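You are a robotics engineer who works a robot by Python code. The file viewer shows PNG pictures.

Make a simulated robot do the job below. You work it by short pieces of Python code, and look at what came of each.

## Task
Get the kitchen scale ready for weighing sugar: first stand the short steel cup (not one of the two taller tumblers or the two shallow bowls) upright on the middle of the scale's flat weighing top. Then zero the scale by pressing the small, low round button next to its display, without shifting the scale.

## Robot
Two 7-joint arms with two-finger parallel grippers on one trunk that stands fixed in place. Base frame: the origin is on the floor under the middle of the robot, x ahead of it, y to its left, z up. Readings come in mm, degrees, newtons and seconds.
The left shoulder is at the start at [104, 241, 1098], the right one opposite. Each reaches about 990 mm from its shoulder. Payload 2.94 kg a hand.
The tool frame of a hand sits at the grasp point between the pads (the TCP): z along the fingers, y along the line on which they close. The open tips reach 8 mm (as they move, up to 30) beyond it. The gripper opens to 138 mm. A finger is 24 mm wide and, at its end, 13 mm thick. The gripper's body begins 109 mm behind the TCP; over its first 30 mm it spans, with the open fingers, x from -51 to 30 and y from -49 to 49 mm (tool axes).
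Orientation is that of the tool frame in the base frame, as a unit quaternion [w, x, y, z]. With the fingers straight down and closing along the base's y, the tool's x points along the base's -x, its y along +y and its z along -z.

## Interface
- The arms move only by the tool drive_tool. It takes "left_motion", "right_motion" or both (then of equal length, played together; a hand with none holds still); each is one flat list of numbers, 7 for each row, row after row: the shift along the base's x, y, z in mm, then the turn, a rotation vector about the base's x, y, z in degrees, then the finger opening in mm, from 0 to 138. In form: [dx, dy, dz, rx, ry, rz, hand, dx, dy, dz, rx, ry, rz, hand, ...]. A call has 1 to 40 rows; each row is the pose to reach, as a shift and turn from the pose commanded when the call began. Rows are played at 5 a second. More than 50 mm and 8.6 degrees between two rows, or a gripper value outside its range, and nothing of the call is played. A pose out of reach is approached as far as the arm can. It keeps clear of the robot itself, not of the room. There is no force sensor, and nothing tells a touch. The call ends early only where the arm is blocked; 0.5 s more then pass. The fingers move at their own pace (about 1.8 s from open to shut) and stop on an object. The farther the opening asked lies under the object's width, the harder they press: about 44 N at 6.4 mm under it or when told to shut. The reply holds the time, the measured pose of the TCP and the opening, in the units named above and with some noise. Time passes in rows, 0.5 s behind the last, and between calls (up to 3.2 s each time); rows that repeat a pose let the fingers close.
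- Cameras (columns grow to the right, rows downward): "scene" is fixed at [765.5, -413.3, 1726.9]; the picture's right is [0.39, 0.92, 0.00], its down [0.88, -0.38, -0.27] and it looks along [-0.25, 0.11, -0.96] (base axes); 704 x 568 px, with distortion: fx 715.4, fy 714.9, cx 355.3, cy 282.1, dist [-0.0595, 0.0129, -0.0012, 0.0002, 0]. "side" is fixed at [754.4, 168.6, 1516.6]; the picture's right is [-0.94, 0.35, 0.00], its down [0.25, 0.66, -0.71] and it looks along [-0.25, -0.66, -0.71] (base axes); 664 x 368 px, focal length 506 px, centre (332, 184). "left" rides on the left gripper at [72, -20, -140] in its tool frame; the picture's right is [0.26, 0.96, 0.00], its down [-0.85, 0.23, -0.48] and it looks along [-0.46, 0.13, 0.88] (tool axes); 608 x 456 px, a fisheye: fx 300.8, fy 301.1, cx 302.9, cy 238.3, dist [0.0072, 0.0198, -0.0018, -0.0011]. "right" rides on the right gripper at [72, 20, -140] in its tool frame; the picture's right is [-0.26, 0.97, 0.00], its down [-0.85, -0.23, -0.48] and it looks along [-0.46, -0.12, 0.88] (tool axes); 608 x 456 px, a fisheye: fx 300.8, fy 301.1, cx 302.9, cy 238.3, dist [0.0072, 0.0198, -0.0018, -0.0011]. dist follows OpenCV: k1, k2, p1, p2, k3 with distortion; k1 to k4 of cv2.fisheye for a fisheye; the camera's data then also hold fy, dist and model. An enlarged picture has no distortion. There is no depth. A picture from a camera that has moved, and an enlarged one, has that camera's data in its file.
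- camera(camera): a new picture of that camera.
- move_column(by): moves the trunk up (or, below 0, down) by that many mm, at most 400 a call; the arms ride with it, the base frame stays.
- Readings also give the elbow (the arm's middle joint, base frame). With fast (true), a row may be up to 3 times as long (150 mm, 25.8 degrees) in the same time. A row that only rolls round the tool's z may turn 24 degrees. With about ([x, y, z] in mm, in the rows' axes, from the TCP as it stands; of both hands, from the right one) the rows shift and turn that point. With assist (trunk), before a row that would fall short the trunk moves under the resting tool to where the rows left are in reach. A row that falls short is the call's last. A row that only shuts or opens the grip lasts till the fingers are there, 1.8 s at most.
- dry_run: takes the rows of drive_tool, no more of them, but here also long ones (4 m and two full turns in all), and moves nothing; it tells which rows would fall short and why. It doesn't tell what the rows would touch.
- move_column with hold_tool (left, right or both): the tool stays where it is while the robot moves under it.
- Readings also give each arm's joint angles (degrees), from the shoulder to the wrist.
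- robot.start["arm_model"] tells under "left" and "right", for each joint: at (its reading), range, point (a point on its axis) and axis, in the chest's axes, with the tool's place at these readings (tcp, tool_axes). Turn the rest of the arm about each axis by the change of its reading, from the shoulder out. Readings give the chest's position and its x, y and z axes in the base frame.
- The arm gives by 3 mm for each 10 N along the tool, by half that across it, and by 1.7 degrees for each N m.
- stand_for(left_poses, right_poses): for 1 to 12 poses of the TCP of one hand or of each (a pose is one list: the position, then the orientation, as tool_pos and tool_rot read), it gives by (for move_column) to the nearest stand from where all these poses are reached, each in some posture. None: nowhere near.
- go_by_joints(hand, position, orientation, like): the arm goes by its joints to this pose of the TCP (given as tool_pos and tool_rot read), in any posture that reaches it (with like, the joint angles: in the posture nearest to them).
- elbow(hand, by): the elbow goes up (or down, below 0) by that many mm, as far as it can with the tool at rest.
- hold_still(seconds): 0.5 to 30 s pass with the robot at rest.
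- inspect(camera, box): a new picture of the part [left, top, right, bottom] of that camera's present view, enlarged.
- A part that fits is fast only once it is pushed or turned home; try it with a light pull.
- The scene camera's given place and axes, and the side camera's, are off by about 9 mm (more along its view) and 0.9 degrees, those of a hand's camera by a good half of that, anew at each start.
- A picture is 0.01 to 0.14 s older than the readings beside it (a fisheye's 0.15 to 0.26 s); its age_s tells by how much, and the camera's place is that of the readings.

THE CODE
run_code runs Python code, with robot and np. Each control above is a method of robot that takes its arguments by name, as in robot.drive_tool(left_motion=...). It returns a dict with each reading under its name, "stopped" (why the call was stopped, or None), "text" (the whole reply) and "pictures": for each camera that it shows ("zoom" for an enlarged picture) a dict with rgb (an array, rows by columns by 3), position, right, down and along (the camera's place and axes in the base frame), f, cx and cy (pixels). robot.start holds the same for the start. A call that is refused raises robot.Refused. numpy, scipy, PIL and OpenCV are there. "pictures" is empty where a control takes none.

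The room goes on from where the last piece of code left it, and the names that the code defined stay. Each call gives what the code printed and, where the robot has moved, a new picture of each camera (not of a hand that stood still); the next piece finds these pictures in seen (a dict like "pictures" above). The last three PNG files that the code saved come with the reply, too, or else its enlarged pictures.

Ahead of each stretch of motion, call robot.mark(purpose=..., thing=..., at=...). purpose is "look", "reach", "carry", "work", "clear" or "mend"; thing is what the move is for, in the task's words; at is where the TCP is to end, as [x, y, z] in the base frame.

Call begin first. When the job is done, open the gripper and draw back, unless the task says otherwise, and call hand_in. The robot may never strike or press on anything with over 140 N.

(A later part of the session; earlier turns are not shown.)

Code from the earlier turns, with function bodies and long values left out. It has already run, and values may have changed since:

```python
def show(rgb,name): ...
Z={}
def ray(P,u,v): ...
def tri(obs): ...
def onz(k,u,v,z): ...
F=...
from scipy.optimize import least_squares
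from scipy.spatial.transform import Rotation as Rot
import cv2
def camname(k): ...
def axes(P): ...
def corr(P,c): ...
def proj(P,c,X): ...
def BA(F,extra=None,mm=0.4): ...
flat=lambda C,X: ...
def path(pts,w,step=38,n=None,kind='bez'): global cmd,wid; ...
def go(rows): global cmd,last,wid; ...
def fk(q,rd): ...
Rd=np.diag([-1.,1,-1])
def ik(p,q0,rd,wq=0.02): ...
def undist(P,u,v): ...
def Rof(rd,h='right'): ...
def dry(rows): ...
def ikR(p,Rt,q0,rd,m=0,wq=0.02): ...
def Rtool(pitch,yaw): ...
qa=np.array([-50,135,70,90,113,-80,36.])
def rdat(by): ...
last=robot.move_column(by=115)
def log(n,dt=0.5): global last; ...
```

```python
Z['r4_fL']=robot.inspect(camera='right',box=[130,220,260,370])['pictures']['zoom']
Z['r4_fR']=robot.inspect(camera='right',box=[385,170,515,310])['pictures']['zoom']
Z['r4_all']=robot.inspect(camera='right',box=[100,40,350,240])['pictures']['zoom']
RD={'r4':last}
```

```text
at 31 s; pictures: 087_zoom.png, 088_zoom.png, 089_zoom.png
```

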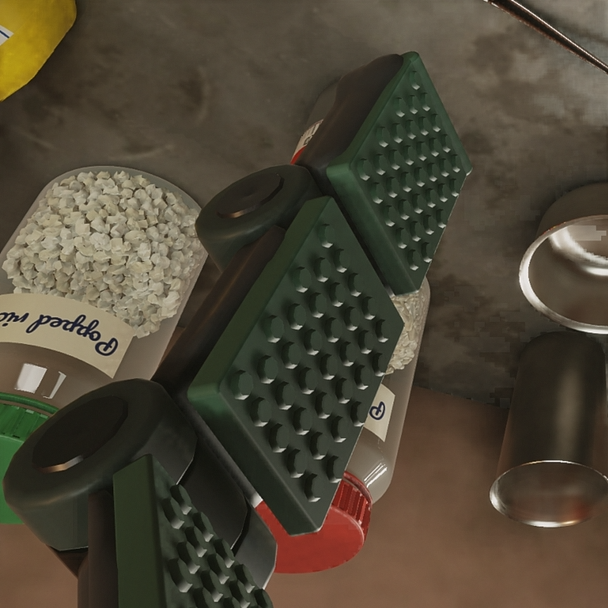

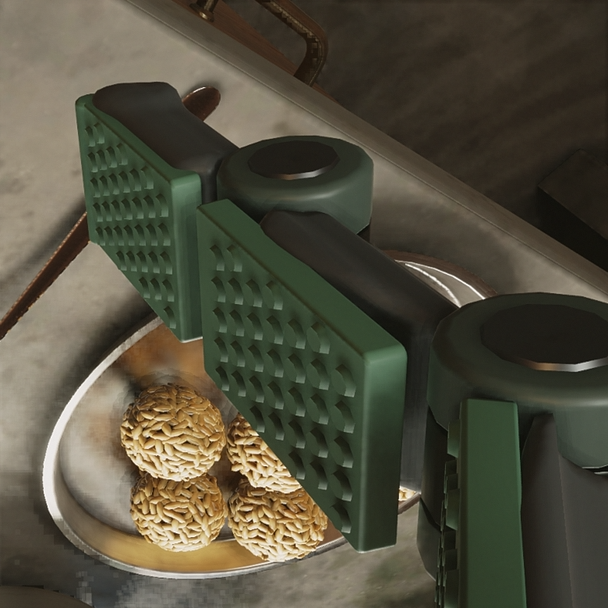

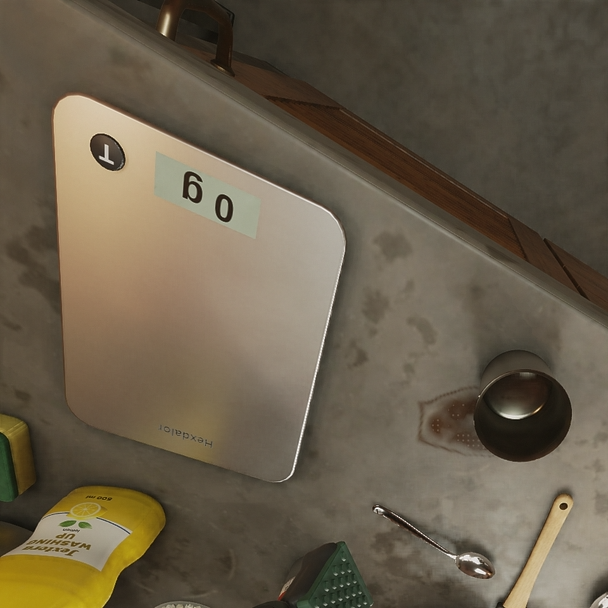

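```python
F['btn'].append(('r4_all',107,152));F['c1'].append(('r4_all',156,151.5));F['c2'].append(('r4_all',260.5,199));F['c3'].append(('r4_all',256,238.5));F['c4'].append(('r4_all',155,194))
F['hole'].append(('r4_all',563.5,506));F['stainA'].append(('r4_all',420,440));F['cup'].append(('r4_all',523.5,415))
C,X=BA(F,flat)
def toolray(k,u,v,rd,c):
    P=Z[k];o,A=corr(P,c);d=A@[(u-P['cx'])/P['f'],(v-P['cy'])/P['f'],1]
    Rm=Rof(rd).as_matrix();return Rm.T@(o-rd['right_tool_pos']),Rm.T@d
padL={'tip+':(416,53),'tip-':(472,172),'base+':(345,166),'base-':(418,290),'m1+':(332,197),'m1-':(404,320),'m2+':(219,388),'m2-':(320,532)}
padR={'tip+':(76,101),'tip-':(89,238),'base+':(171,181),'base-':(182,341),'m1+':(198,208),'m1-':(205,368),'m2+':(364,353),'m2-':(359,552)}
for c in (np.zeros(6),C['right']):
  for n in padL:
    o,d=toolray('r4_fL',*padL[n],last,c);a=o+d*(-55.5-o[1])/d[1]
    o,d=toolray('r4_fR',*padR[n],last,c);b=o+d*(55.5-o[1])/d[1]
    print(n,a.round(1),b.round(1))
  print(o)
```

```text
scene [-0.8  -1.12 -6.02  0.11 -0.3  -0.29]
side [ 1.49  0.26 -6.23 -0.07  0.48  0.1 ]
right [-4.14 -2.21  1.33 -0.33  0.32  0.54]
left [ 2.23  1.54 -0.65  0.    0.12 -0.16]
btn [ 535.4 -496.4  805. ] [2.1 2.5 2.3] [('s_btn', [-0.7, -0.6]), ('d_btn', [0.5, 0.8]), ('r_btn', [-0.0, -0.0]), ('l_scale', [-0.8, -0.5]), ('r2_btn', [0.2, 1.1]), ('r4_all', [0.9, -0.1])]
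c1 [ 542.5 -469.4  803.6] [2.1 2.5 2.4] [('s_btn', [0.2, 0.7]), ('d_btn', [-0.2, 0.1]), ('r_btn', [0.0, 0.5]), ('l_scale', [-0.3, -0.4]), ('r2_btn', [-0.5, 0.2]), ('r4_all', [0.8, -0.9])]
c2 [ 581.  -423.6  803.6] [2.1 2.5 2.4] [('s_btn', [-0.4, -0.1]), ('d_btn', [-1.1, -0.3]), ('r_btn', [-0.6, -0.2]), ('l_scale', [0.7, -0.3]), ('r2_btn', [-0.5, -0.5]), ('r4_all', [0.8, -0.2])]
c3 [ 599.4 -438.7  803.5] [2.1 2.5 2.4] [('s_btn', [0.4, 0.2]), ('d_btn', [0.1, -1.0]), ('r_btn', [0.5, -0.6]), ('l_scale', [0.1, 1.0]), ('r2_btn', [-0.8, -0.5]), ('r4_all', [0.0, 0.1])]
c4 [ 560.8 -484.8  803.6] [2.1 2.6 2.4] [('s_btn', [0.2, -0.1]), ('d_btn', [0.8, 0.0]), ('r_btn', [0.6, -0.2]), ('l_scale', [0.4, 0.3]), ('r2_btn', [-1.4, 0.8]), ('r4_all', [-0.2, 0.2])]
cup [ 752.1 -301.4  845.5] [2.2 2.4 3.3] [('s_cup', [-0.1, -1.8]), ('d_cup', [1.7, 1.4]), ('r_all', [-0.2, -1.4]), ('r2_cup', [0.3, 4.9]), ('r4_all', [-1.3, 0.6])]
hole [ 875.2 -289.9  791.8] [2.6 2.5 3.8] [('d_cup', [-0.2, 0.2]), ('r_all', [0.2, 1.6]), ('s_ut', [0.1, 0.2]), ('r2_cup', [0.2, -0.6]), ('r4_all', [-0.9, -1.1])]
stainA [ 773.7 -395.4  786.1] [2.3 2.7 3.7] [('s_cup', [0.9, -0.5]), ('r_all', [0.3, -0.0]), ('d_cup', [-0.9, 0.1]), ('r2_cup', [-0.4, -0.3]), ('r4_all', [-1.0, -0.2])]
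tip+ [  5.8 -55.5  19.4] [17.8 55.5 -8. ]
tip- [-20.3 -55.5  19.3] [-3.1 55.5 -7.1]
base+ [  6.5 -55.5 -17.2] [ 19.9  55.5 -40.4]
base- [-18.7 -55.5 -15.8] [  0.2  55.5 -40.5]
m1+ [  5.7 -55.5 -23.7] [ 19.8  55.5 -47.1]
m1- [-18.4 -55.5 -23. ] [  0.6  55.5 -46.7]
m2+ [  5.7 -55.5 -59.3] [ 21.4  55.5 -76.4]
m2- [-18.9 -55.5 -59.3] [  2.2  55.5 -76.5]
[  71.71850849   20.53887992 -140.50423464]
tip+ [  9.8 -55.5  15.6] [14.3 55.5  4.5]
tip- [-15.2 -55.5  15.1] [-8.6 55.5  5.7]
base+ [ 11.  -55.5 -20. ] [ 16.5  55.5 -29.9]
base- [-13.1 -55.5 -19.1] [ -5.3  55.5 -29.9]
m1+ [ 10.3 -55.5 -26.4] [ 16.4  55.5 -37.1]
m1- [-12.6 -55.5 -26. ] [ -4.9  55.5 -36.5]
m2+ [ 10.8 -55.5 -60.7] [ 18.   55.5 -68.6]
m2- [-12.5 -55.5 -61. ] [ -3.4  55.5 -68.7]
[  74.06772189   16.88341256 -138.29682368]
at 31 s; pictures: none, as the robot has not moved
```

```python
rd4=last
def padres(C,X,verbose=False):
    out=flat(C,X);h=109.7/2+0.7;A={}
    for n in padL:
        o,d=toolray('r4_fL',*padL[n],rd4,C['right']);a=o+d*(-h-o[1])/d[1]
        o,d=toolray('r4_fR',*padR[n],rd4,C['right']);b=o+d*(h-o[1])/d[1]
        A[n]=(a+b)/2; out+=[(a[0]-b[0])/2,(a[2]-b[2])/3]
        if verbose: print(n,a.round(1),b.round(1))
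    for n in ('tip','base','m1','m2'): out.append((A[n+'+'][0]+A[n+'-'][0])/2/1.0)
    return out
C,X=BA(F,padres);padres(C,X,True)
def onzc(k,u,v,z):
    P=Z[k];o,A=corr(P,C[camname(k)]);d=A@[(u-P['cx'])/P['f'],(v-P['cy'])/P['f'],1];return o+d*(z-o[2])/d[2]
# cup rim: circle fit through outline points in several views
rim={'s_cup':[(208,270),(485,275),(343,130),(350,413),(248,171),(445,372)],
     'd_cup':[(239,166),(410,138),(340,80),(310,224)],
     'r2_cup':[(240,292),(534,268),(400,149),(372,410)],
     'r4_all':[(474.5,412),(572,418),(522,369),(524,462)]}
def rimres(p):
    out=[]
    for k,L in rim.items():
        for u,v in L: out.append(np.linalg.norm(onzc(k,u,v,p[2])[:2]-p[:2])-p[3])
    return out
s=least_squares(rimres,[753,-302,845,36]);print('rim',s.x.round(1),np.round(s.fun,1));cup=s.x
zs=X['c1'][2]
E={'front':[('s_scale',330,45),('s_scale',540,109)],'right':[('s_scale',570,165),('s_scale',460,510)],'back':[('s_scale',395,535),('s_scale',170,461)],'left':[('s_scale',138,405),('s_scale',263,65)]}
L={n:np.array([onzc(*p,zs)[:2] for p in v]) for n,v in E.items()}
def isect(a,b):
    t=np.linalg.solve(np.c_[a[1]-a[0],b[0]-b[1]],b[0]-a[0]);return a[0]+t[0]*(a[1]-a[0])
cor=np.array([isect(L['front'],L['right']),isect(L['right'],L['back']),isect(L['back'],L['left']),isect(L['left'],L['front'])])
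print(cor.round(1),cor.mean(0),np.linalg.norm(cor-np.roll(cor,1,0),axis=1))
```

```text
scene [-1.08 -0.86 -6.    0.05 -0.34 -0.21]
side [ 1.12  0.15 -6.   -0.07  0.45  0.13]
right [-6.29 -0.73  2.68 -0.18  0.42  0.66]
left [ 1.72  1.39 -0.41 -0.02  0.1  -0.15]
btn [ 535.8 -497.9  803.9] [1.  0.9 2.2] [('s_btn', [-0.6, -0.6]), ('d_btn', [0.5, 0.8]), ('r_btn', [-0.1, 0.1]), ('l_scale', [-0.7, -0.4]), ('r2_btn', [0.4, 1.0]), ('r4_all', [0.7, -0.0])]
c1 [ 542.9 -470.9  802.4] [1.  0.8 2.2] [('s_btn', [0.1, 0.7]), ('d_btn', [-0.2, 0.1]), ('r_btn', [-0.1, 0.4]), ('l_scale', [-0.3, -0.3]), ('r2_btn', [-0.2, 0.1]), ('r4_all', [0.7, -0.8])]
c2 [ 581.5 -425.1  802.5] [0.9 0.8 2.3] [('s_btn', [-0.5, -0.1]), ('d_btn', [-1.2, -0.4]), ('r_btn', [-0.6, -0.3]), ('l_scale', [0.6, -0.3]), ('r2_btn', [-0.1, -0.6]), ('r4_all', [0.7, -0.0])]
c3 [ 599.9 -440.2  802.4] [0.9 0.8 2.3] [('s_btn', [0.4, 0.2]), ('d_btn', [0.1, -1.1]), ('r_btn', [0.6, -0.5]), ('l_scale', [0.0, 0.9]), ('r2_btn', [-0.4, -0.6]), ('r4_all', [-0.1, 0.2])]
c4 [ 561.2 -486.3  802.4] [1.  0.9 2.2] [('s_btn', [0.2, -0.1]), ('d_btn', [0.8, 0.1]), ('r_btn', [0.5, 0.0]), ('l_scale', [0.5, 0.3]), ('r2_btn', [-1.2, 0.7]), ('r4_all', [-0.4, 0.3])]
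cup [ 752.9 -302.9  844.3] [1.1 0.9 3.1] [('s_cup', [-0.4, -1.5]), ('d_cup', [1.4, 1.2]), ('r_all', [-0.1, -1.5]), ('r2_cup', [0.9, 4.3]), ('r4_all', [-1.4, 0.6])]
hole [ 876.2 -291.5  790.3] [1.4 0.8 3.6] [('d_cup', [-0.2, 0.2]), ('r_all', [0.2, 1.6]), ('s_ut', [0.1, 0.2]), ('r2_cup', [0.4, -0.7]), ('r4_all', [-1.2, -0.9])]
stainA [ 774.4 -397.1  784.6] [1.2 1.1 3.5] [('s_cup', [0.9, -0.6]), ('r_all', [0.2, 0.0]), ('d_cup', [-0.7, 0.3]), ('r2_cup', [-0.3, -0.2]), ('r4_all', [-1.2, -0.1])]
tip+ [ 10.8 -55.6  12. ] [ 9.8 55.6 13.2]
tip- [-13.5 -55.6  11.4] [-14.5  55.6  14.6]
base+ [ 11.9 -55.6 -22.8] [ 11.9  55.6 -22.9]
base- [-11.4 -55.6 -21.9] [-11.2  55.6 -22.8]
m1+ [ 11.2 -55.6 -29. ] [ 11.7  55.6 -30.5]
m1- [-10.9 -55.6 -28.7] [-10.9  55.6 -29.8]
m2+ [ 11.8 -55.6 -62.4] [ 13.2  55.6 -63.7]
m2- [-10.7 -55.6 -62.7] [ -9.5  55.6 -63.7]
rim [ 753.2 -303.   847.2   35.9] [ 0.1 -0.2 -0.1  0.1 -0.4 -0.5 -0.4  0.5 -0.   0.1  0.7 -0.6 -0.  -0.3
 -0.6  0.9 -0.1  0.8]
[[ 608.2 -375.4]
 [ 776.4 -516.8]
 [ 668.5 -645.5]
 [ 500.1 -504.6]] [ 638.29863446 -510.56021412] [168.51888508 219.68953334 168.00487124 219.54113916]
at 31 s; pictures: none, as the robot has not moved
```

```python
cmd=np.array(last['right_tool_pos']);wid=110.;cmdR=Rof(last)
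def pathR(pts,w,Rt=None,step=24,n=None,rfrac=1.0):
    rows=path(pts,w,step=step,n=n)
    if Rt is not None:
        rv=np.degrees((Rot.from_matrix(Rt)*cmdR.inv()).as_rotvec());u=np.minimum(1,np.arange(1,len(rows)+1)/len(rows)/rfrac)
        rows[:,3:6]=(0.65*(3*u**2-2*u**3)+0.35*u)[:,None]*rv
    return rows
def goR(rows):
    global cmd,cmdR
    r=go(rows);cmdR=Rot.from_rotvec(np.radians(rows[-1][3:6]))*cmdR
    if r['stopped'] or any('out of reach' in k for k in r): cmd=np.array(r['right_tool_pos']);cmdR=Rof(r)
    return r
Rg=Rtool(28,10);G=np.array([753,-303,836.]);pre=G-65*Rg[:,2];print(pre)
rows=pathR([[685,-308,1010],pre-50*Rg[:,2],pre],106,Rg,rfrac=0.8)
print(rows.round(1))
rvg=rows[-1][3:6];rvd=np.degrees((Rot.from_matrix(Rd)*cmdR.inv()).as_rotvec())
ex=np.array([[*(np.array(p)-cmd),*rvg,110] for p in [G,G+[0,0,45],[700,-400,890],[641,-513,880],[641,-513,854],[600,-520,930]]]+[[*(np.array(p)-cmd),*rvd,0] for p in [[536,-498,900],[536,-498,830]]])
t=dry(np.r_[rows,ex]);print(t)
if t.startswith('every'):
    robot.mark(purpose='reach',thing='short steel cup',at=G.tolist())
    r=goR(rows)
```

```text
[ 722.94794973 -308.29898729  893.39159354]
[[ 5.000e-01 -4.000e-01 -8.600e+00  1.000e-01 -1.000e+00  6.000e-01
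   1.097e+02]
 [ 1.500e+00 -1.100e+00 -2.180e+01  1.000e-01 -2.700e+00  1.500e+00
   1.093e+02]
 [ 3.000e+00 -1.900e+00 -3.870e+01  3.000e-01 -4.700e+00  2.700e+00
   1.090e+02]
 [ 5.200e+00 -2.900e+00 -5.830e+01  4.000e-01 -7.100e+00  4.000e+00
   1.087e+02]
 [ 8.200e+00 -3.800e+00 -7.960e+01  5.000e-01 -9.600e+00  5.500e+00
   1.083e+02]
 [ 1.190e+01 -4.700e+00 -1.018e+02  7.000e-01 -1.210e+01  6.900e+00
   1.080e+02]
 [ 1.660e+01 -5.500e+00 -1.239e+02  8.000e-01 -1.440e+01  8.200e+00
   1.077e+02]
 [ 2.190e+01 -5.900e+00 -1.448e+02  9.000e-01 -1.630e+01  9.300e+00
   1.073e+02]
 [ 2.770e+01 -5.900e+00 -1.637e+02  1.000e+00 -1.770e+01  1.010e+01
   1.070e+02]
 [ 3.360e+01 -5.500e+00 -1.796e+02  1.000e+00 -1.830e+01  1.040e+01
   1.067e+02]
 [ 3.880e+01 -4.900e+00 -1.917e+02  1.000e+00 -1.830e+01  1.040e+01
   1.063e+02]
 [ 4.260e+01 -4.300e+00 -1.994e+02  1.000e+00 -1.830e+01  1.040e+01
   1.060e+02]]
every row is in reach
None cmd [ 722.9 -308.3  893.4] {'clock': 34.2, 'right_tool_pos': [723.1, -307.6, 894.9], 'right_tool_rot': [0.238, -0.084, 0.968, 0.018], 'right_width': 107.1, 'right_joint angles': [-51.0, 133.6, 73.2, 109.0, 93.1, -58.4, 45.1], 'right_elbow': [302.8, -519.5, 1153.9], "right joints allow a turn about the tool's z of": [120.0, -210.0], 'chest position': [94.0, 0.7, 991.0], 'chest axes': [[0.9653, 0.0001, -0.2613], [0.0, 1.0, 0.0005], [0.2613, -0.0005, 0.9653]]}
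at 34 s; pictures: scene, right, side
```

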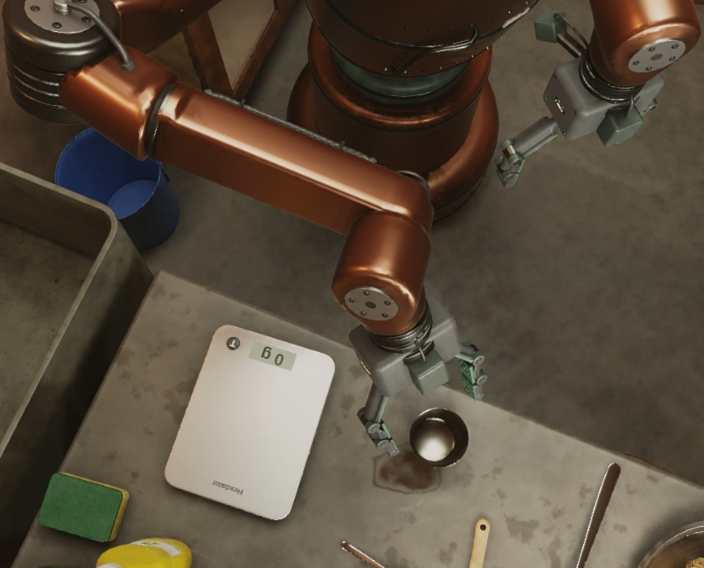

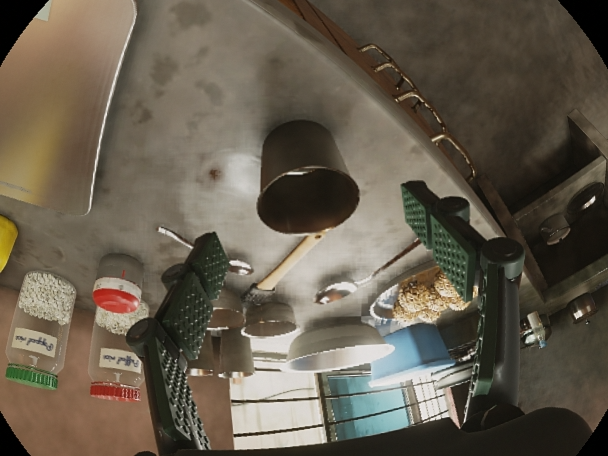

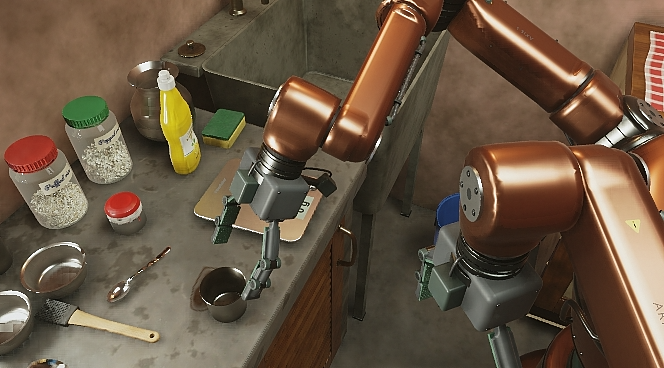

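```python
rr=robot.inspect(camera='right',box=[235,105,385,250]);Z['r5_cup']=rr['pictures']['zoom'];print(rr['text'][:400])
def overlay(k,curves,name):
    im=np.ascontiguousarray(Z[k]['rgb']).copy()
    for cv in curves:
        uv,_=proj(Z[k],C[camname(k)],cv)
        for p in uv: cv2.circle(im,(int(round(p[0])),int(round(p[1]))),1,(255,0,0),-1)
    show(im,name)
th=np.linspace(0,2*np.pi,60)
def circ(x,y,z,r): return np.c_[x+r*np.cos(th),y+r*np.sin(th),z+0*th]
overlay('r5_cup',[circ(*cup),circ(cup[0],cup[1],784.6,32)],'ov.png')
```

```text
3.71 times; it has an f, cx and cy of its own
at 34 s; pictures: ov.png
```

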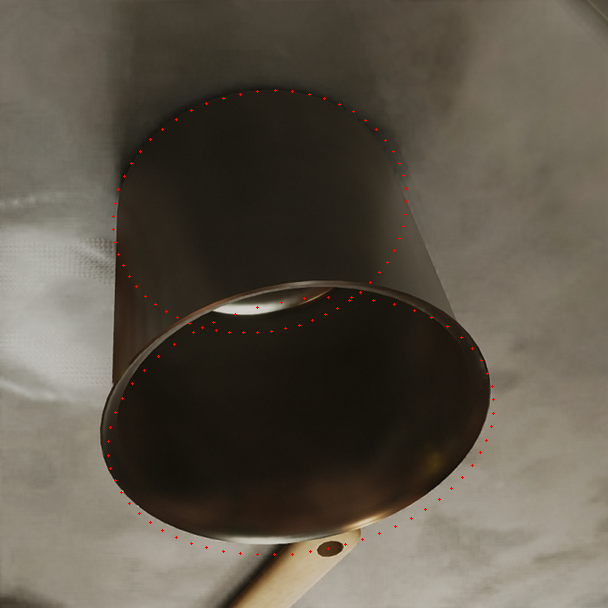

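```python
G=np.array([752.5,-303.5,835.])
robot.mark(purpose='reach',thing='short steel cup',at=G.tolist())
rows=pathR([G],92,n=6)
cl=rows[-1].copy();cl[6]=64
rows=np.r_[rows,[cl]];print(dry(rows))
r=goR(rows)
Z['r6']=robot.inspect(camera='right',box=[200,130,450,380])['pictures']['zoom']
Z['d6']=robot.inspect(camera='side',box=[165,225,295,340])['pictures']['zoom']
```

```text
every row is in reach
None cmd [ 752.5 -303.5  835. ] {'clock': 37.1, 'right_tool_pos': [751.4, -302.8, 834.7], 'right_tool_rot': [0.24, -0.082, 0.967, 0.02], 'right_width': 70.3, 'right_joint angles': [-52.6, 138.8, 65.7, 105.3, 90.4, -49.0, 46.8], 'right_elbow': [329.2, -499.9, 1147.0], "right joints allow a turn about the tool's z of": [120.0, -210.0], 'chest position': [96.0, 0.5, 986.7], 'chest axes': [[0.9641, 0.0001, -0.2657], [0.0, 1.0, 0.0005], [0.2657, -0.0004, 0.9641]]}
at 37 s; pictures: scene, right, side, 096_zoom.png, 097_zoom.png
```

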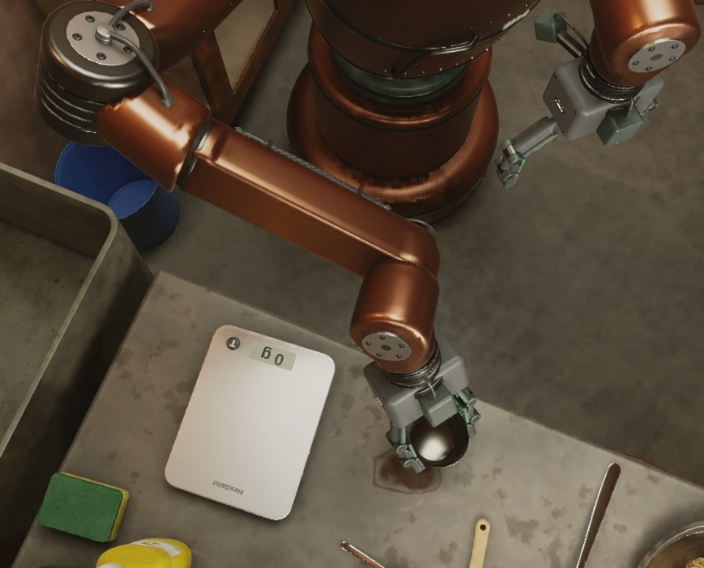

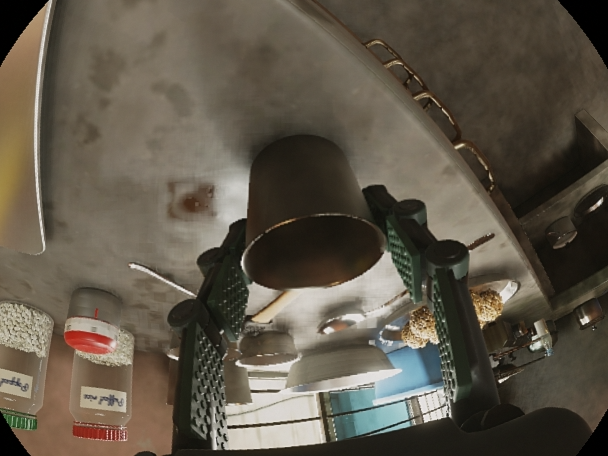

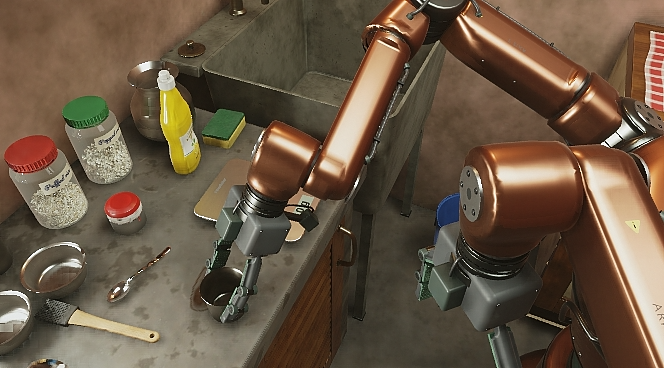

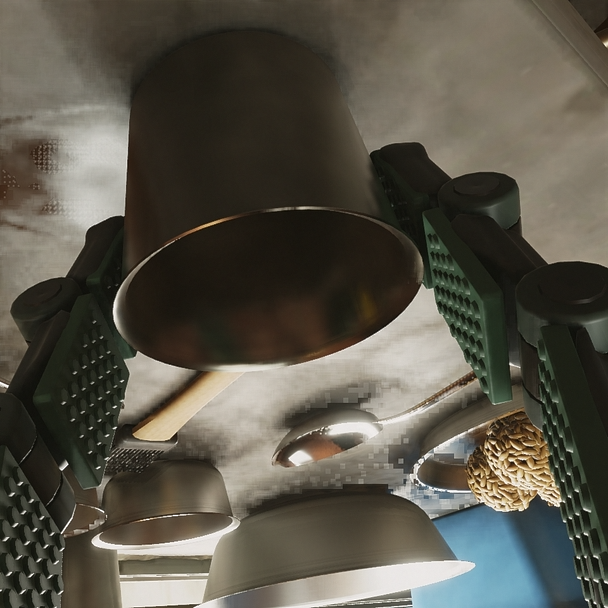

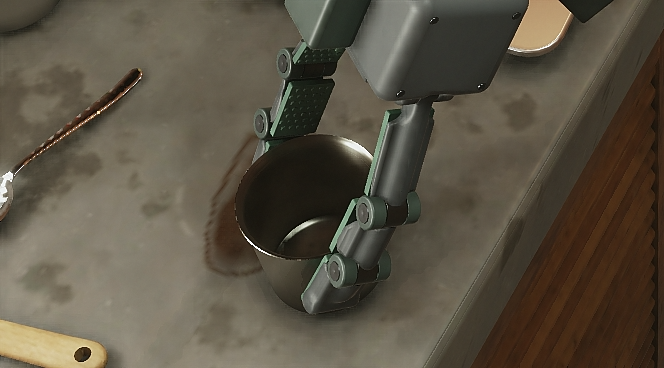

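```python
Pl=np.array([641,-513,852.8])
hov=Pl+[0,0,11]
rows=pathR([G+[0,0,95],hov+[0,0,60],hov],64,step=22)
print(rows.round(1)[:,:3]+cmd);t=dry(rows);print(t)
if t.startswith('every'):
    robot.mark(purpose='carry',thing='short steel cup',at=Pl.tolist())
    r=goR(rows)
    Z['r7']=robot.inspect(camera='right',box=[200,130,450,380])['pictures']['zoom']
    Z['d7']=robot.inspect(camera='side',box=[180,125,340,255])['pictures']['zoom']
    Z['s7']=robot.inspect(camera='scene',box=[140,310,360,530])['pictures']['zoom']
```

```text
[[ 752.3 -303.9  842.3]
 [ 751.1 -306.1  852.4]
 [ 748.4 -311.3  864. ]
 [ 743.6 -320.2  875.6]
 [ 737.  -332.6  885.7]
 [ 729.  -347.6  893.9]
 [ 720.1 -364.4  900.2]
 [ 710.5 -382.4  904.5]
 [ 700.6 -401.   907. ]
 [ 690.7 -419.7  907.8]
 [ 680.9 -438.1  907. ]
 [ 671.5 -455.6  904.7]
 [ 662.8 -471.9  900.8]
 [ 655.1 -486.5  895.3]
 [ 648.7 -498.6  888.3]
 [ 644.  -507.3  879.9]
 [ 641.6 -512.   871. ]
 [ 641.  -513.   863.8]]
every row is in reach
None cmd [ 641.  -513.   863.8] {'clock': 41.2, 'right_tool_pos': [639.9, -514.5, 865.1], 'right_tool_rot': [0.239, -0.083, 0.967, 0.017], 'right_width': 70.3, 'right_joint angles': [-42.8, 108.2, 60.7, 111.1, 97.3, -58.9, 19.3], 'right_elbow': [167.3, -598.8, 1100.5], "right joints allow a turn about the tool's z of": [150.0, -190.0], 'chest position': [95.9, 0.4, 986.7], 'chest axes': [[0.9641, 0.0002, -0.2656], [0.0, 1.0, 0.0006], [0.2656, -0.0006, 0.9641]]}
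at 41 s; pictures: scene, right, side, 101_zoom.png, 102_zoom.png, 103_zoom.png
```

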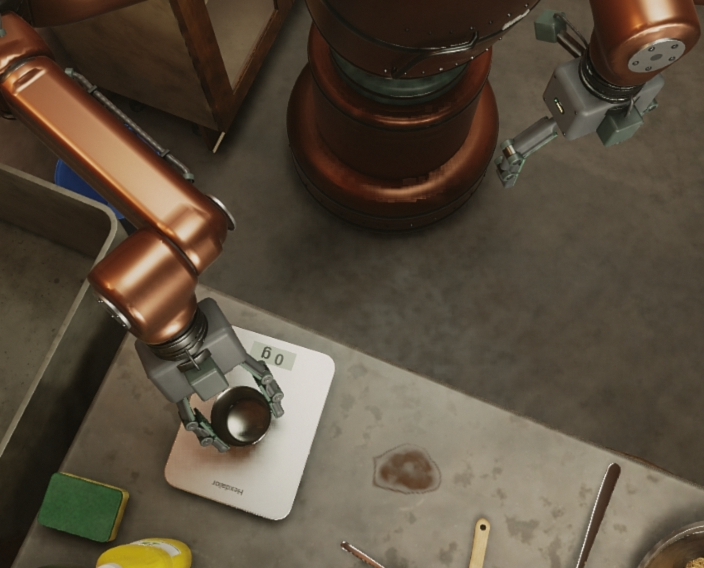

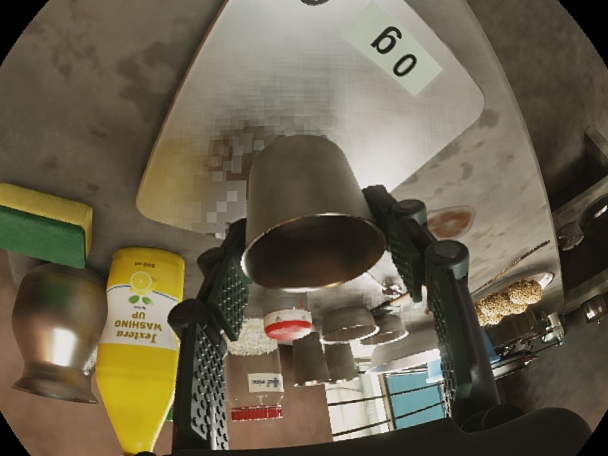

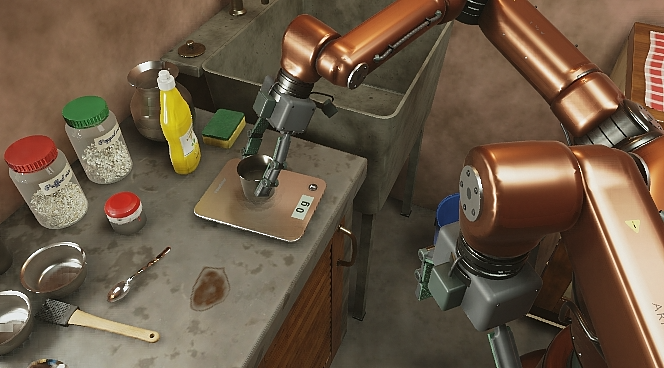

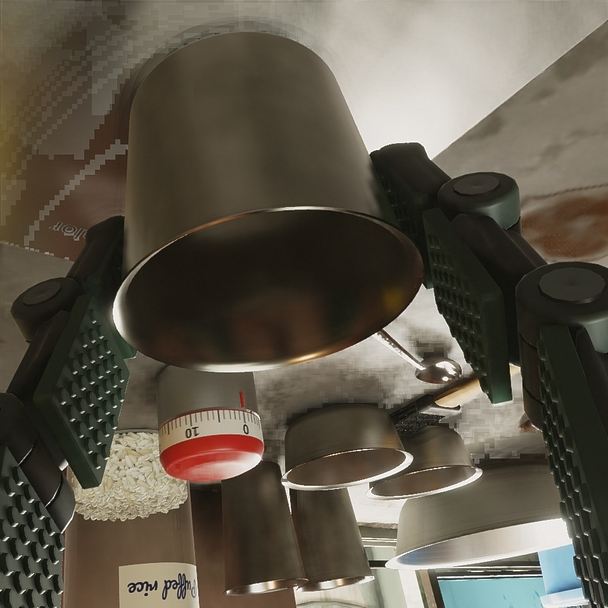

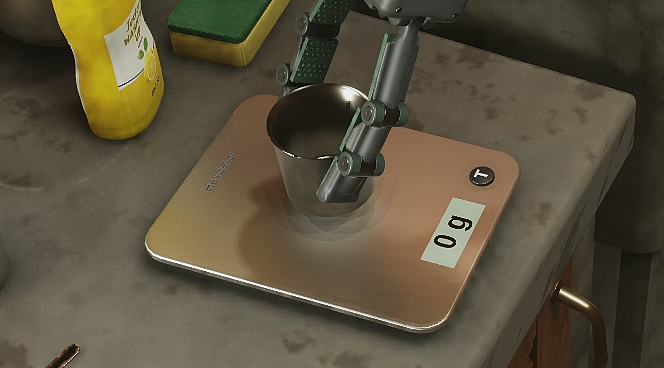

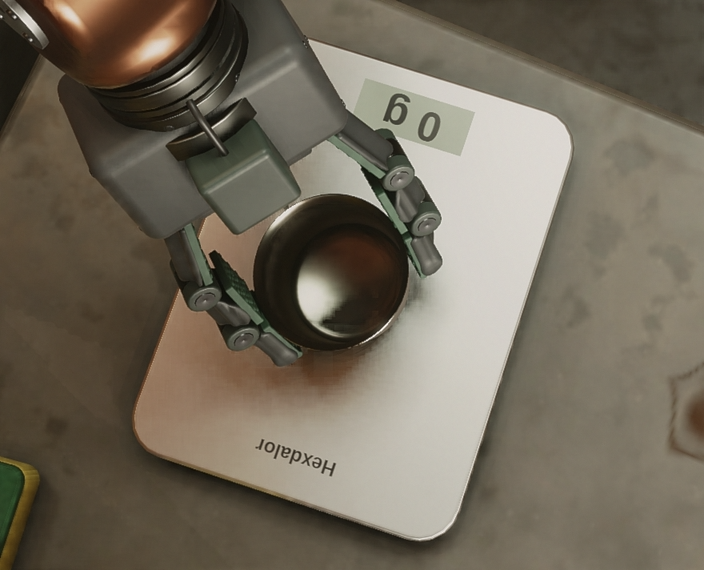

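```python
Z['r7_disp']=robot.inspect(camera='right',box=[280,0,460,110])['pictures']['zoom']
rd7=last
print('cup now',tri([('s7',331,272),('d7',318,121)]))
def rimres2(p,rim):
    return [np.linalg.norm(onzc(k,u,v,p[2])[:2]-p[:2])-p[3] for k,L in rim.items() for u,v in L]
s=least_squares(rimres2,[641,-513,875,36],args=({'s7':[(253,275),(409,270),(332,194),(330,351)],'d7':[(266,123),(322,84),(314,158)]},));print(s.x,s.fun.round(1))
s=least_squares(rimres2,[641,-513,875,36],args=({k:rim[k] for k in('s_cup','d_cup')},));print(s.x,s.fun.round(1))
```

```text
cup now (array([ 647.7, -505.9,  889.1]), [3.4, 3.4])
[ 640.17859905 -513.03995293  878.67237489   35.7894593 ] [ 0.3  0.3  0.1  0.1  0.1 -0.5 -0.5]
[ 753.02024295 -303.03650124  846.83389243   35.85740257] [ 0.   0.  -0.1  0.2 -0.5 -0.2 -0.2  0.4  0.2  0.1]
at 41 s; pictures: 105_zoom.png
```

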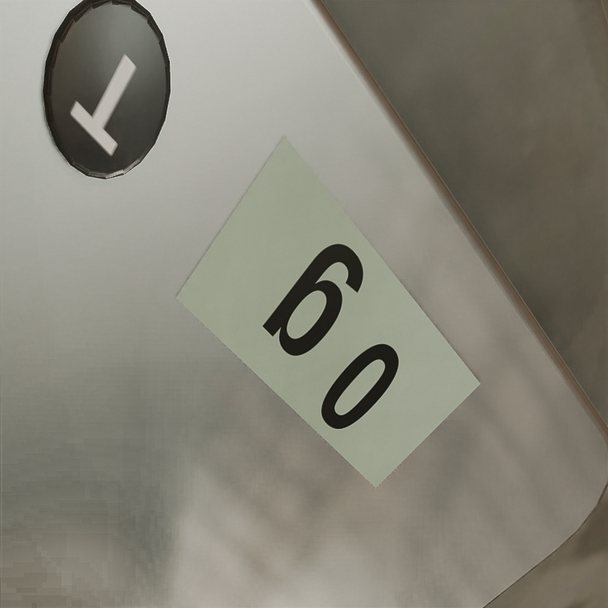

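```python
F['btn'].append(('r7_disp',106,89));F['c1'].append(('r7_disp',284.5,134));F['c2'].append(('r7_disp',480.5,383));F['c3'].append(('r7_disp',376,488));F['c4'].append(('r7_disp',175,296))
C,X=BA(F,padres)
def rect(k,z,x0,x1,y0,y1,res=0.5):
    xs,ys=np.meshgrid(np.arange(x0,x1,res),np.arange(y0,y1,res));uv,_=proj(Z[k],C[camname(k)],np.c_[xs.ravel(),ys.ravel(),np.full(xs.size,z)])
    g=cv2.cvtColor(np.ascontiguousarray(Z[k]['rgb']),cv2.COLOR_RGB2GRAY).astype(np.float32)
    im=cv2.remap(g,uv[:,0].reshape(xs.shape).astype(np.float32),uv[:,1].reshape(xs.shape).astype(np.float32),cv2.INTER_LINEAR,borderMode=cv2.BORDER_REPLICATE)
    return cv2.GaussianBlur(im,(0,0),2)-cv2.GaussianBlur(im,(0,0),14)
def sweep(a,b,box):
    zz=np.arange(778,792,0.5);sc=[np.corrcoef(rect(a,z,*box).ravel(),rect(b,z,*box).ravel())[0,1] for z in zz];i=np.argmax(sc);print(a,b,box,zz[i],round(sc[i],2))
sweep('s_ut','d_cup',(665,725,-400,-360));sweep('s_ut','r4_all',(665,725,-400,-360));sweep('s_scale','d_scale',(470,530,-590,-560));sweep('s_scale','r2_scale',(500,560,-610,-580));sweep('s_ut','r2_cup',(735,790,-400,-355))
s=least_squares(rimres2,[641,-513,875,36],args=({'s7':[(253,275),(409,270),(332,194),(330,351)],'d7':[(266,123),(322,84),(314,158)]},));print(s.x,s.fun.round(1))
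s=least_squares(rimres2,[641,-513,875,36],args=({k:rim[k] for k in('s_cup','d_cup')},));print(s.x,s.fun.round(1))
```

```text
scene [-1.18 -0.82 -6.24  0.04 -0.35 -0.13]
side [ 1.09  0.47 -7.45 -0.09  0.48  0.06]
right [-5.97 -1.34  4.1  -0.09  0.3   0.65]
left [ 2.1   0.91 -0.12  0.02  0.14 -0.08]
btn [ 535.1 -498.5  801.8] [0.7 0.4 0.8] [('s_btn', [-0.7, -0.7]), ('d_btn', [0.7, 0.8]), ('r_btn', [-0.6, -0.4]), ('l_scale', [-0.7, -0.4]), ('r2_btn', [0.3, 1.0]), ('r4_all', [0.7, -0.2]), ('r7_disp', [0.6, 1.1])]
c1 [ 542.2 -471.5  800.3] [0.7 0.4 0.7] [('s_btn', [0.2, 0.6]), ('d_btn', [-0.2, 0.2]), ('r_btn', [-0.2, 0.0]), ('l_scale', [-0.2, -0.3]), ('r2_btn', [-0.2, 0.1]), ('r4_all', [0.7, -1.0]), ('r7_disp', [-0.7, 0.5])]
c2 [ 580.9 -425.6  800.3] [0.7 0.4 0.7] [('s_btn', [-0.4, -0.3]), ('d_btn', [-1.4, -0.4]), ('r_btn', [-0.0, -0.1]), ('l_scale', [0.6, -0.4]), ('r2_btn', [-0.2, -0.4]), ('r4_all', [0.7, -0.1]), ('r7_disp', [-0.6, -0.6])]
c3 [ 599.4 -440.8  800.2] [0.7 0.4 0.7] [('s_btn', [0.4, 0.2]), ('d_btn', [-0.1, -1.3]), ('r_btn', [0.8, 0.0]), ('l_scale', [-0.0, 0.9]), ('r2_btn', [-0.7, -0.2]), ('r4_all', [-0.1, 0.2]), ('r7_disp', [0.5, -0.8])]
c4 [ 560.6 -487.   800.3] [0.7 0.4 0.8] [('s_btn', [0.2, 0.1]), ('d_btn', [0.9, 0.0]), ('r_btn', [0.1, -0.1]), ('l_scale', [0.5, 0.3]), ('r2_btn', [-1.3, 0.9]), ('r4_all', [-0.4, 0.2]), ('r7_disp', [0.8, 0.2])]
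cup [ 753.  -303.3  841.5] [1.1 0.7 1.8] [('s_cup', [-0.6, -1.6]), ('d_cup', [1.3, 1.4]), ('r_all', [0.2, -1.3]), ('r2_cup', [0.4, 4.3]), ('r4_all', [-1.4, 0.5])]
hole [ 876.8 -292.   786.7] [1.3 0.5 1.6] [('d_cup', [-0.1, 0.3]), ('r_all', [0.4, 1.8]), ('s_ut', [0.1, 0.2]), ('r2_cup', [0.1, -0.7]), ('r4_all', [-1.1, -1.0])]
stainA [ 774.5 -397.8  781.5] [1.1 0.9 2.1] [('s_cup', [1.0, -0.5]), ('r_all', [0.3, 0.1]), ('d_cup', [-0.6, 0.3]), ('r2_cup', [-0.4, -0.2]), ('r4_all', [-1.1, -0.1])]
s_ut d_cup (665, 725, -400, -360) 779.5 0.39
s_ut r4_all (665, 725, -400, -360) 781.0 0.93
s_scale d_scale (470, 530, -590, -560) 783.0 0.76
s_scale r2_scale (500, 560, -610, -580) 781.0 0.81
s_ut r2_cup (735, 790, -400, -355) 780.0 0.95
[ 639.73948656 -513.8467547   876.6389744    35.92405314] [ 0.3  0.3  0.2 -0.1  0.3 -0.5 -0.4]
[ 753.05999467 -303.39430405  844.23489869   35.98452216] [-0.   0.  -0.2  0.2 -0.5 -0.2 -0.2  0.5  0.2  0.1]
at 41 s; pictures: none, as the robot has not moved
```

```python
Pl=np.array([641,-512.5,851.8])
robot.mark(purpose='carry',thing='short steel cup',at=Pl.tolist())
r=goR(pathR([Pl],64,n=4))
Z['d8']=robot.inspect(camera='side',box=[180,125,340,255])['pictures']['zoom']
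```

```text
None cmd [ 641.  -512.5  851.8] {'clock': 42.4, 'right_tool_pos': [638.4, -513.5, 852.6], 'right_tool_rot': [0.239, -0.084, 0.967, 0.019], 'right_width': 70.3, 'right_joint angles': [-43.4, 108.4, 59.5, 111.6, 96.4, -57.0, 19.8], 'right_elbow': [167.6, -599.9, 1100.7], "right joints allow a turn about the tool's z of": [150.0, -190.0], 'chest position': [95.9, 0.3, 986.7], 'chest axes': [[0.9641, 0.0002, -0.2656], [0.0, 1.0, 0.0007], [0.2656, -0.0006, 0.9641]]}
at 42 s; pictures: scene, right, side, 107_zoom.png
```

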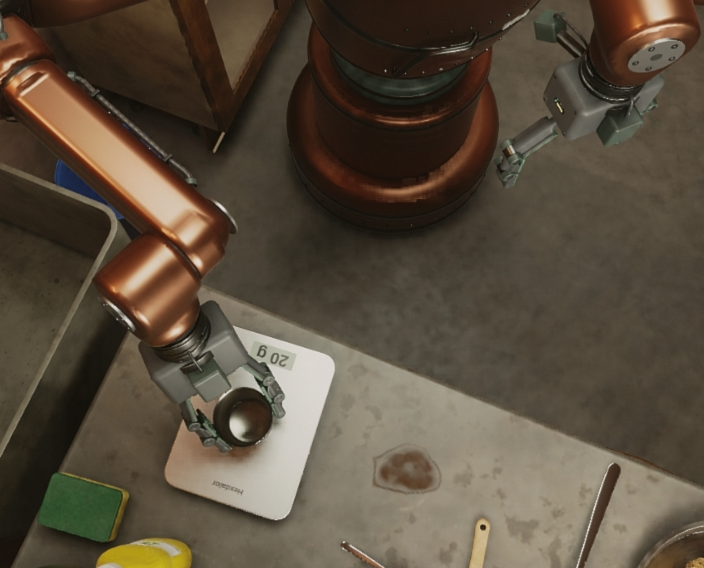

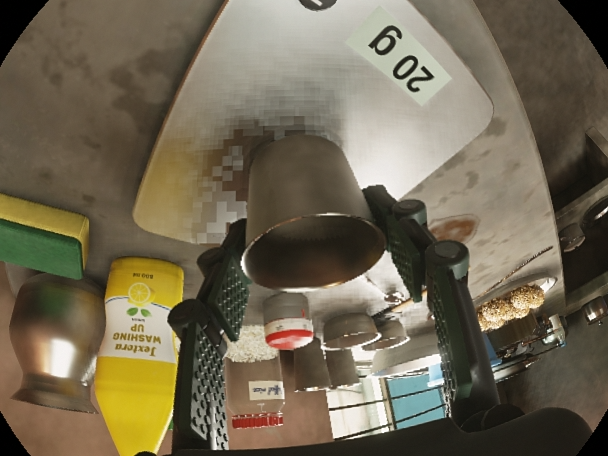

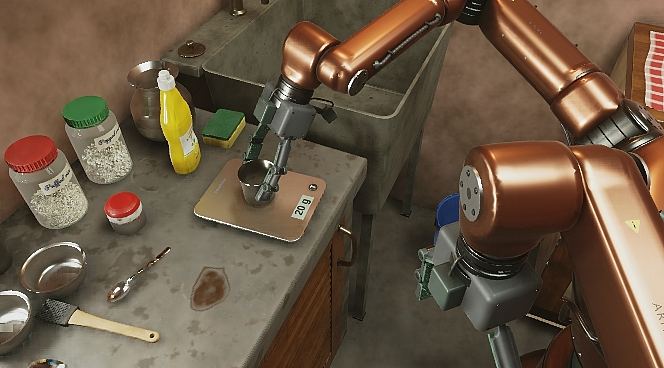

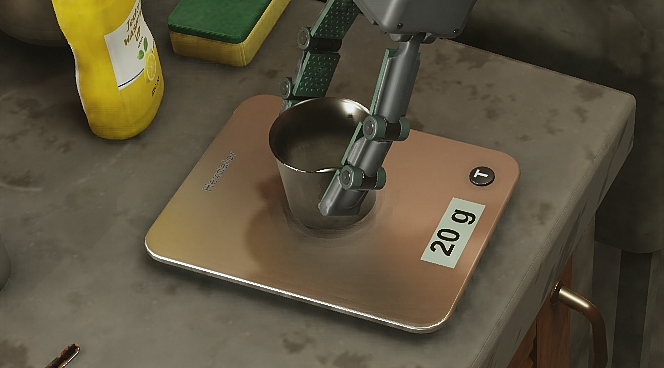

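```python
Rp=Rtool(0,10);B=X['btn'].copy();hovB=np.array([B[0]+1,B[1],856])
tz=Rg[:,2]
rows=pathR([cmd-115*tz,[540,-500,935],hovB],0,Rp,step=20)
n=len(rows);u=np.arange(1,n+1)/n
rv=rows[-1,3:6].copy();v=np.clip((u-0.25)/0.65,0,1);rows[:,3:6]=(0.65*(3*v**2-2*v**3)+0.35*v)[:,None]*rv
rows[:,6]=np.where(u<0.45,96,np.maximum(0,96*(1-(u-0.4)/0.45)))
rows=np.r_[[[0,0,0,0,0,0,96]],rows]
for rw in rows:
    Rm=(Rot.from_rotvec(np.radians(rw[3:6]))*cmdR).as_matrix();p=cmd+rw[:3];d=1e9
    for sg in(-1,1):
      for x in(-12,0,12):
        for z in np.arange(-100,8+22*(1-rw[6]/138)+4,5):
            q=p+Rm@[x,sg*rw[6]/2,z];d=min(d,np.hypot(max(0,np.hypot(q[0]-639,q[1]+513)-36),max(0,q[2]-864)))
    print((p).round(),rw[3:].round(),round(d))
t=dry(rows);print(t)
if t.startswith('every'):
    robot.mark(purpose='clear',thing='short steel cup',at=(cmd+rows[6,:3]).round().tolist())
```

```text
[ 641. -512.  852.] [ 0.  0.  0. 96.] 12
[ 638. -513.  858.] [-0.  0. -0. 96.] 12
[ 632. -514.  867.] [-0.  0. -0. 96.] 12
[ 625. -514.  879.] [-0.  0. -0. 96.] 12
[ 616. -515.  892.] [-0.  1. -0. 96.] 19
[ 604. -515.  905.] [-1.  4. -0. 96.] 31
[ 590. -513.  916.] [-1.  8. -0. 83.] 38
[ 572. -510.  922.] [-2. 12. -0. 66.] 45
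[ 556. -506.  915.] [-3. 16. -0. 50.] 40
[ 546. -502.  902.] [-4. 20. -0. 34.] 42
[ 541. -500.  887.] [-4. 24. -0. 17.] 47
[ 538. -499.  874.] [-5. 26. -0.  1.] 54
[ 537. -499.  863.] [-5. 28. -0.  0.] 56
[ 536. -499.  856.] [-5. 28. -0.  0.] 57
every row is in reach
at 42 s; pictures: scene, side
```

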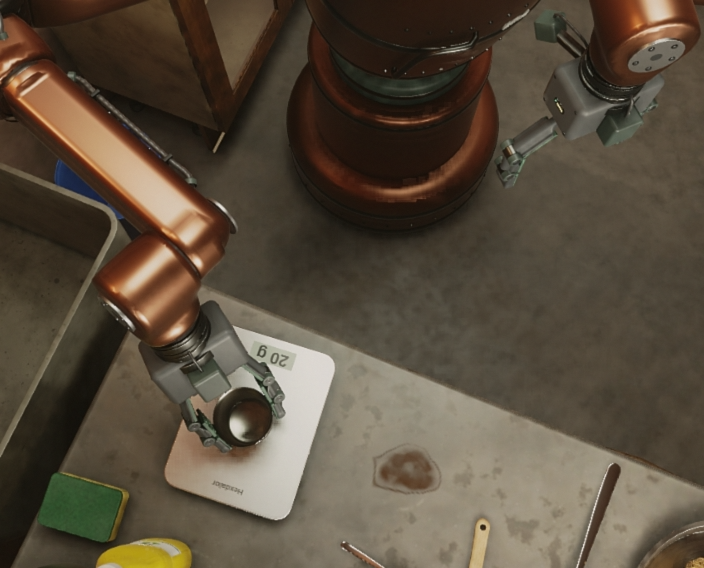

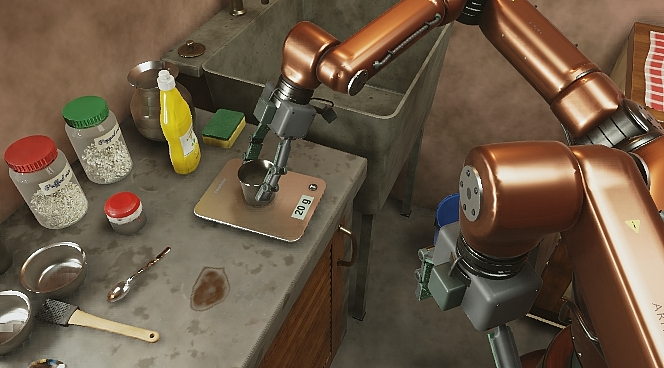

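```python
robot.mark(purpose='clear',thing='short steel cup',at=cmd.round().tolist())
r=goR(rows[:1])
robot.mark(purpose='reach',thing='round button next to the display',at=hovB.round().tolist())
r=goR(rows[1:])
rd9=last
Z['r9']=robot.inspect(camera='right',box=[240,130,400,290])['pictures']['zoom']
Z['d9']=robot.inspect(camera='side',box=[260,130,360,225])['pictures']['zoom']
Z['s9']=robot.inspect(camera='scene',box=[140,290,360,530])['pictures']['zoom']
```

```text
None cmd [ 641.  -512.5  851.8] {'clock': 43.2, 'right_tool_pos': [638.8, -513.8, 852.9], 'right_tool_rot': [0.239, -0.084, 0.967, 0.019], 'right_width': 95.9, 'right_joint angles': [-43.4, 108.5, 59.4, 111.4, 96.6, -57.0, 19.7], 'right_elbow': [171.5, -600.0, 1101.1], "right joints allow a turn about the tool's z of": [150.0, -190.0], 'chest position': [95.9, 0.4, 986.7], 'chest axes': [[0.9641, 0.0002, -0.2656], [0.0, 1.0, 0.0006], [0.2656, -0.0006, 0.9641]]}
None cmd [ 536.1 -498.5  856. ] {'clock': 46.4, 'right_tool_pos': [536.4, -499.2, 856.2], 'right_tool_rot': [0.0, -0.087, 0.996, -0.003], 'right_width': 0.0, 'right_joint angles': [-39.0, 112.5, 60.9, 110.9, 109.6, -87.3, 20.4], 'right_elbow': [187.9, -590.6, 1122.3], "right joints allow a turn about the tool's z of": [150.0, -190.0], 'chest position': [94.3, -1.5, 989.5], 'chest axes': [[0.965, 0.0002, -0.2624], [0.0, 1.0, 0.0006], [0.2624, -0.0006, 0.965]]}
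at 46 s; pictures: scene, right, side, 113_zoom.png, 114_zoom.png, 115_zoom.png
```

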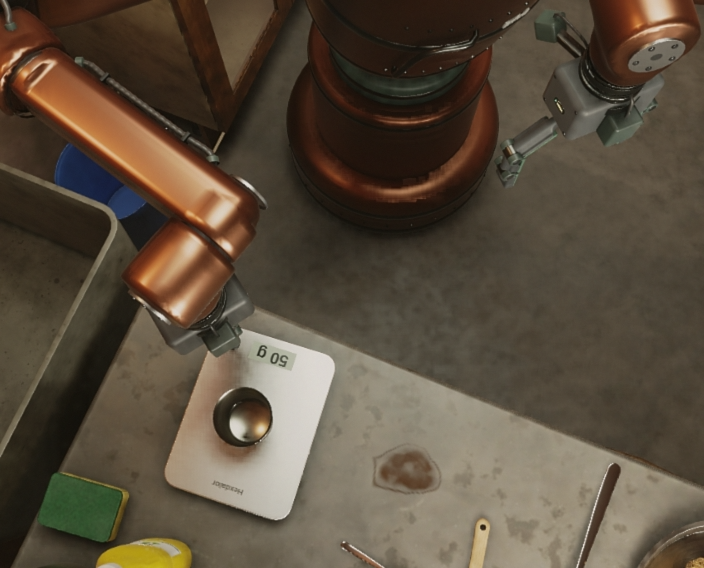

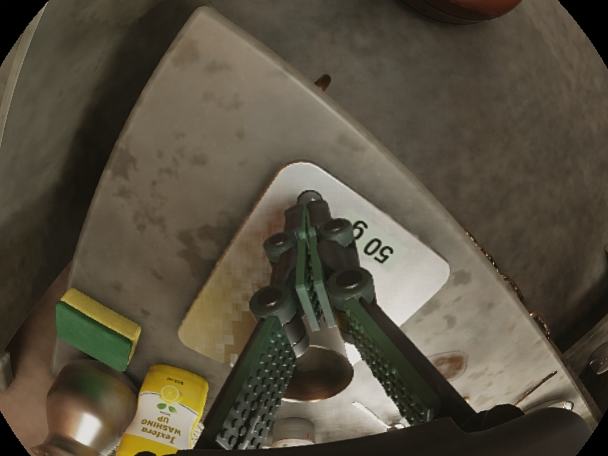

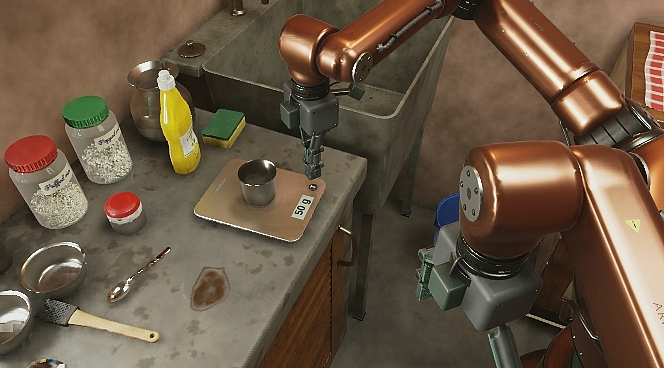

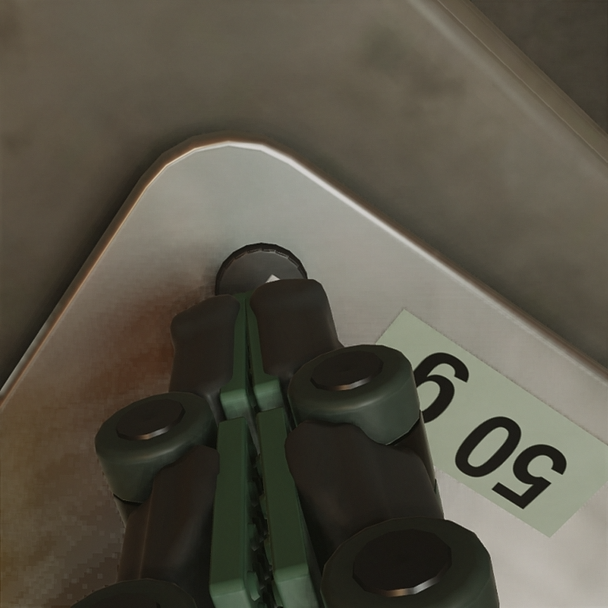

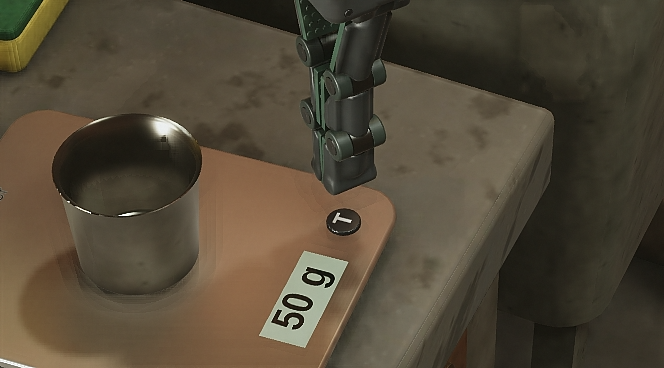

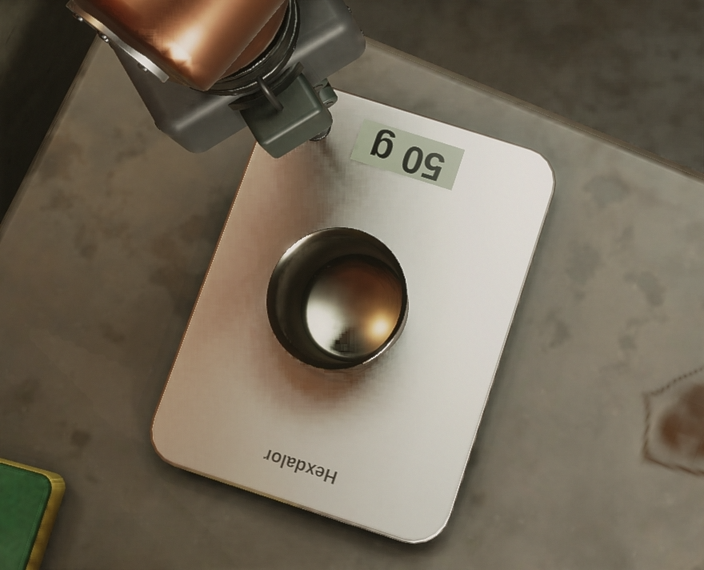

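```python
o,d=toolray('r9',244,293,rd9,C['right'])
for x in (11,12): print('tip by hand cam',o+d*(x-o[0])/d[0])
print('button, hand cam c1,c2,c3',onzc('r9',405,309,800.3),onzc('r9',551,538,800.3),X['c1'],X['c3'])
Rm=Rof(rd9).as_matrix();p=np.array(rd9['right_tool_pos'])
def box(z): return np.array([p+Rm@[x,y,z] for x in np.linspace(-12,12,7) for y in(-13,13)]+[p+Rm@[x,y,z] for y in np.linspace(-13,13,7) for x in(-12,12)])
Z['d9z']=robot.inspect(camera='side',box=[290,155,340,200])['pictures']['zoom']
overlay('d9z',[box(28),circ(*X['btn'],9)[::3]],'ov1.png');overlay('r9',[box(28),circ(*X['btn'],9)[::3]],'ov2.png')
```

```text
tip by hand cam [11.          0.91121188 23.06455519]
tip by hand cam [12.          1.13904558 20.51044712]
button, hand cam c1,c2,c3 [ 545.0512415  -470.41423414  800.3       ] [ 602.38941118 -439.86351594  800.3       ] [ 542.20398053 -471.47207617  800.28838766] [ 599.41584255 -440.81107876  800.22685006]
at 46 s; pictures: ov1.png, ov2.png
```

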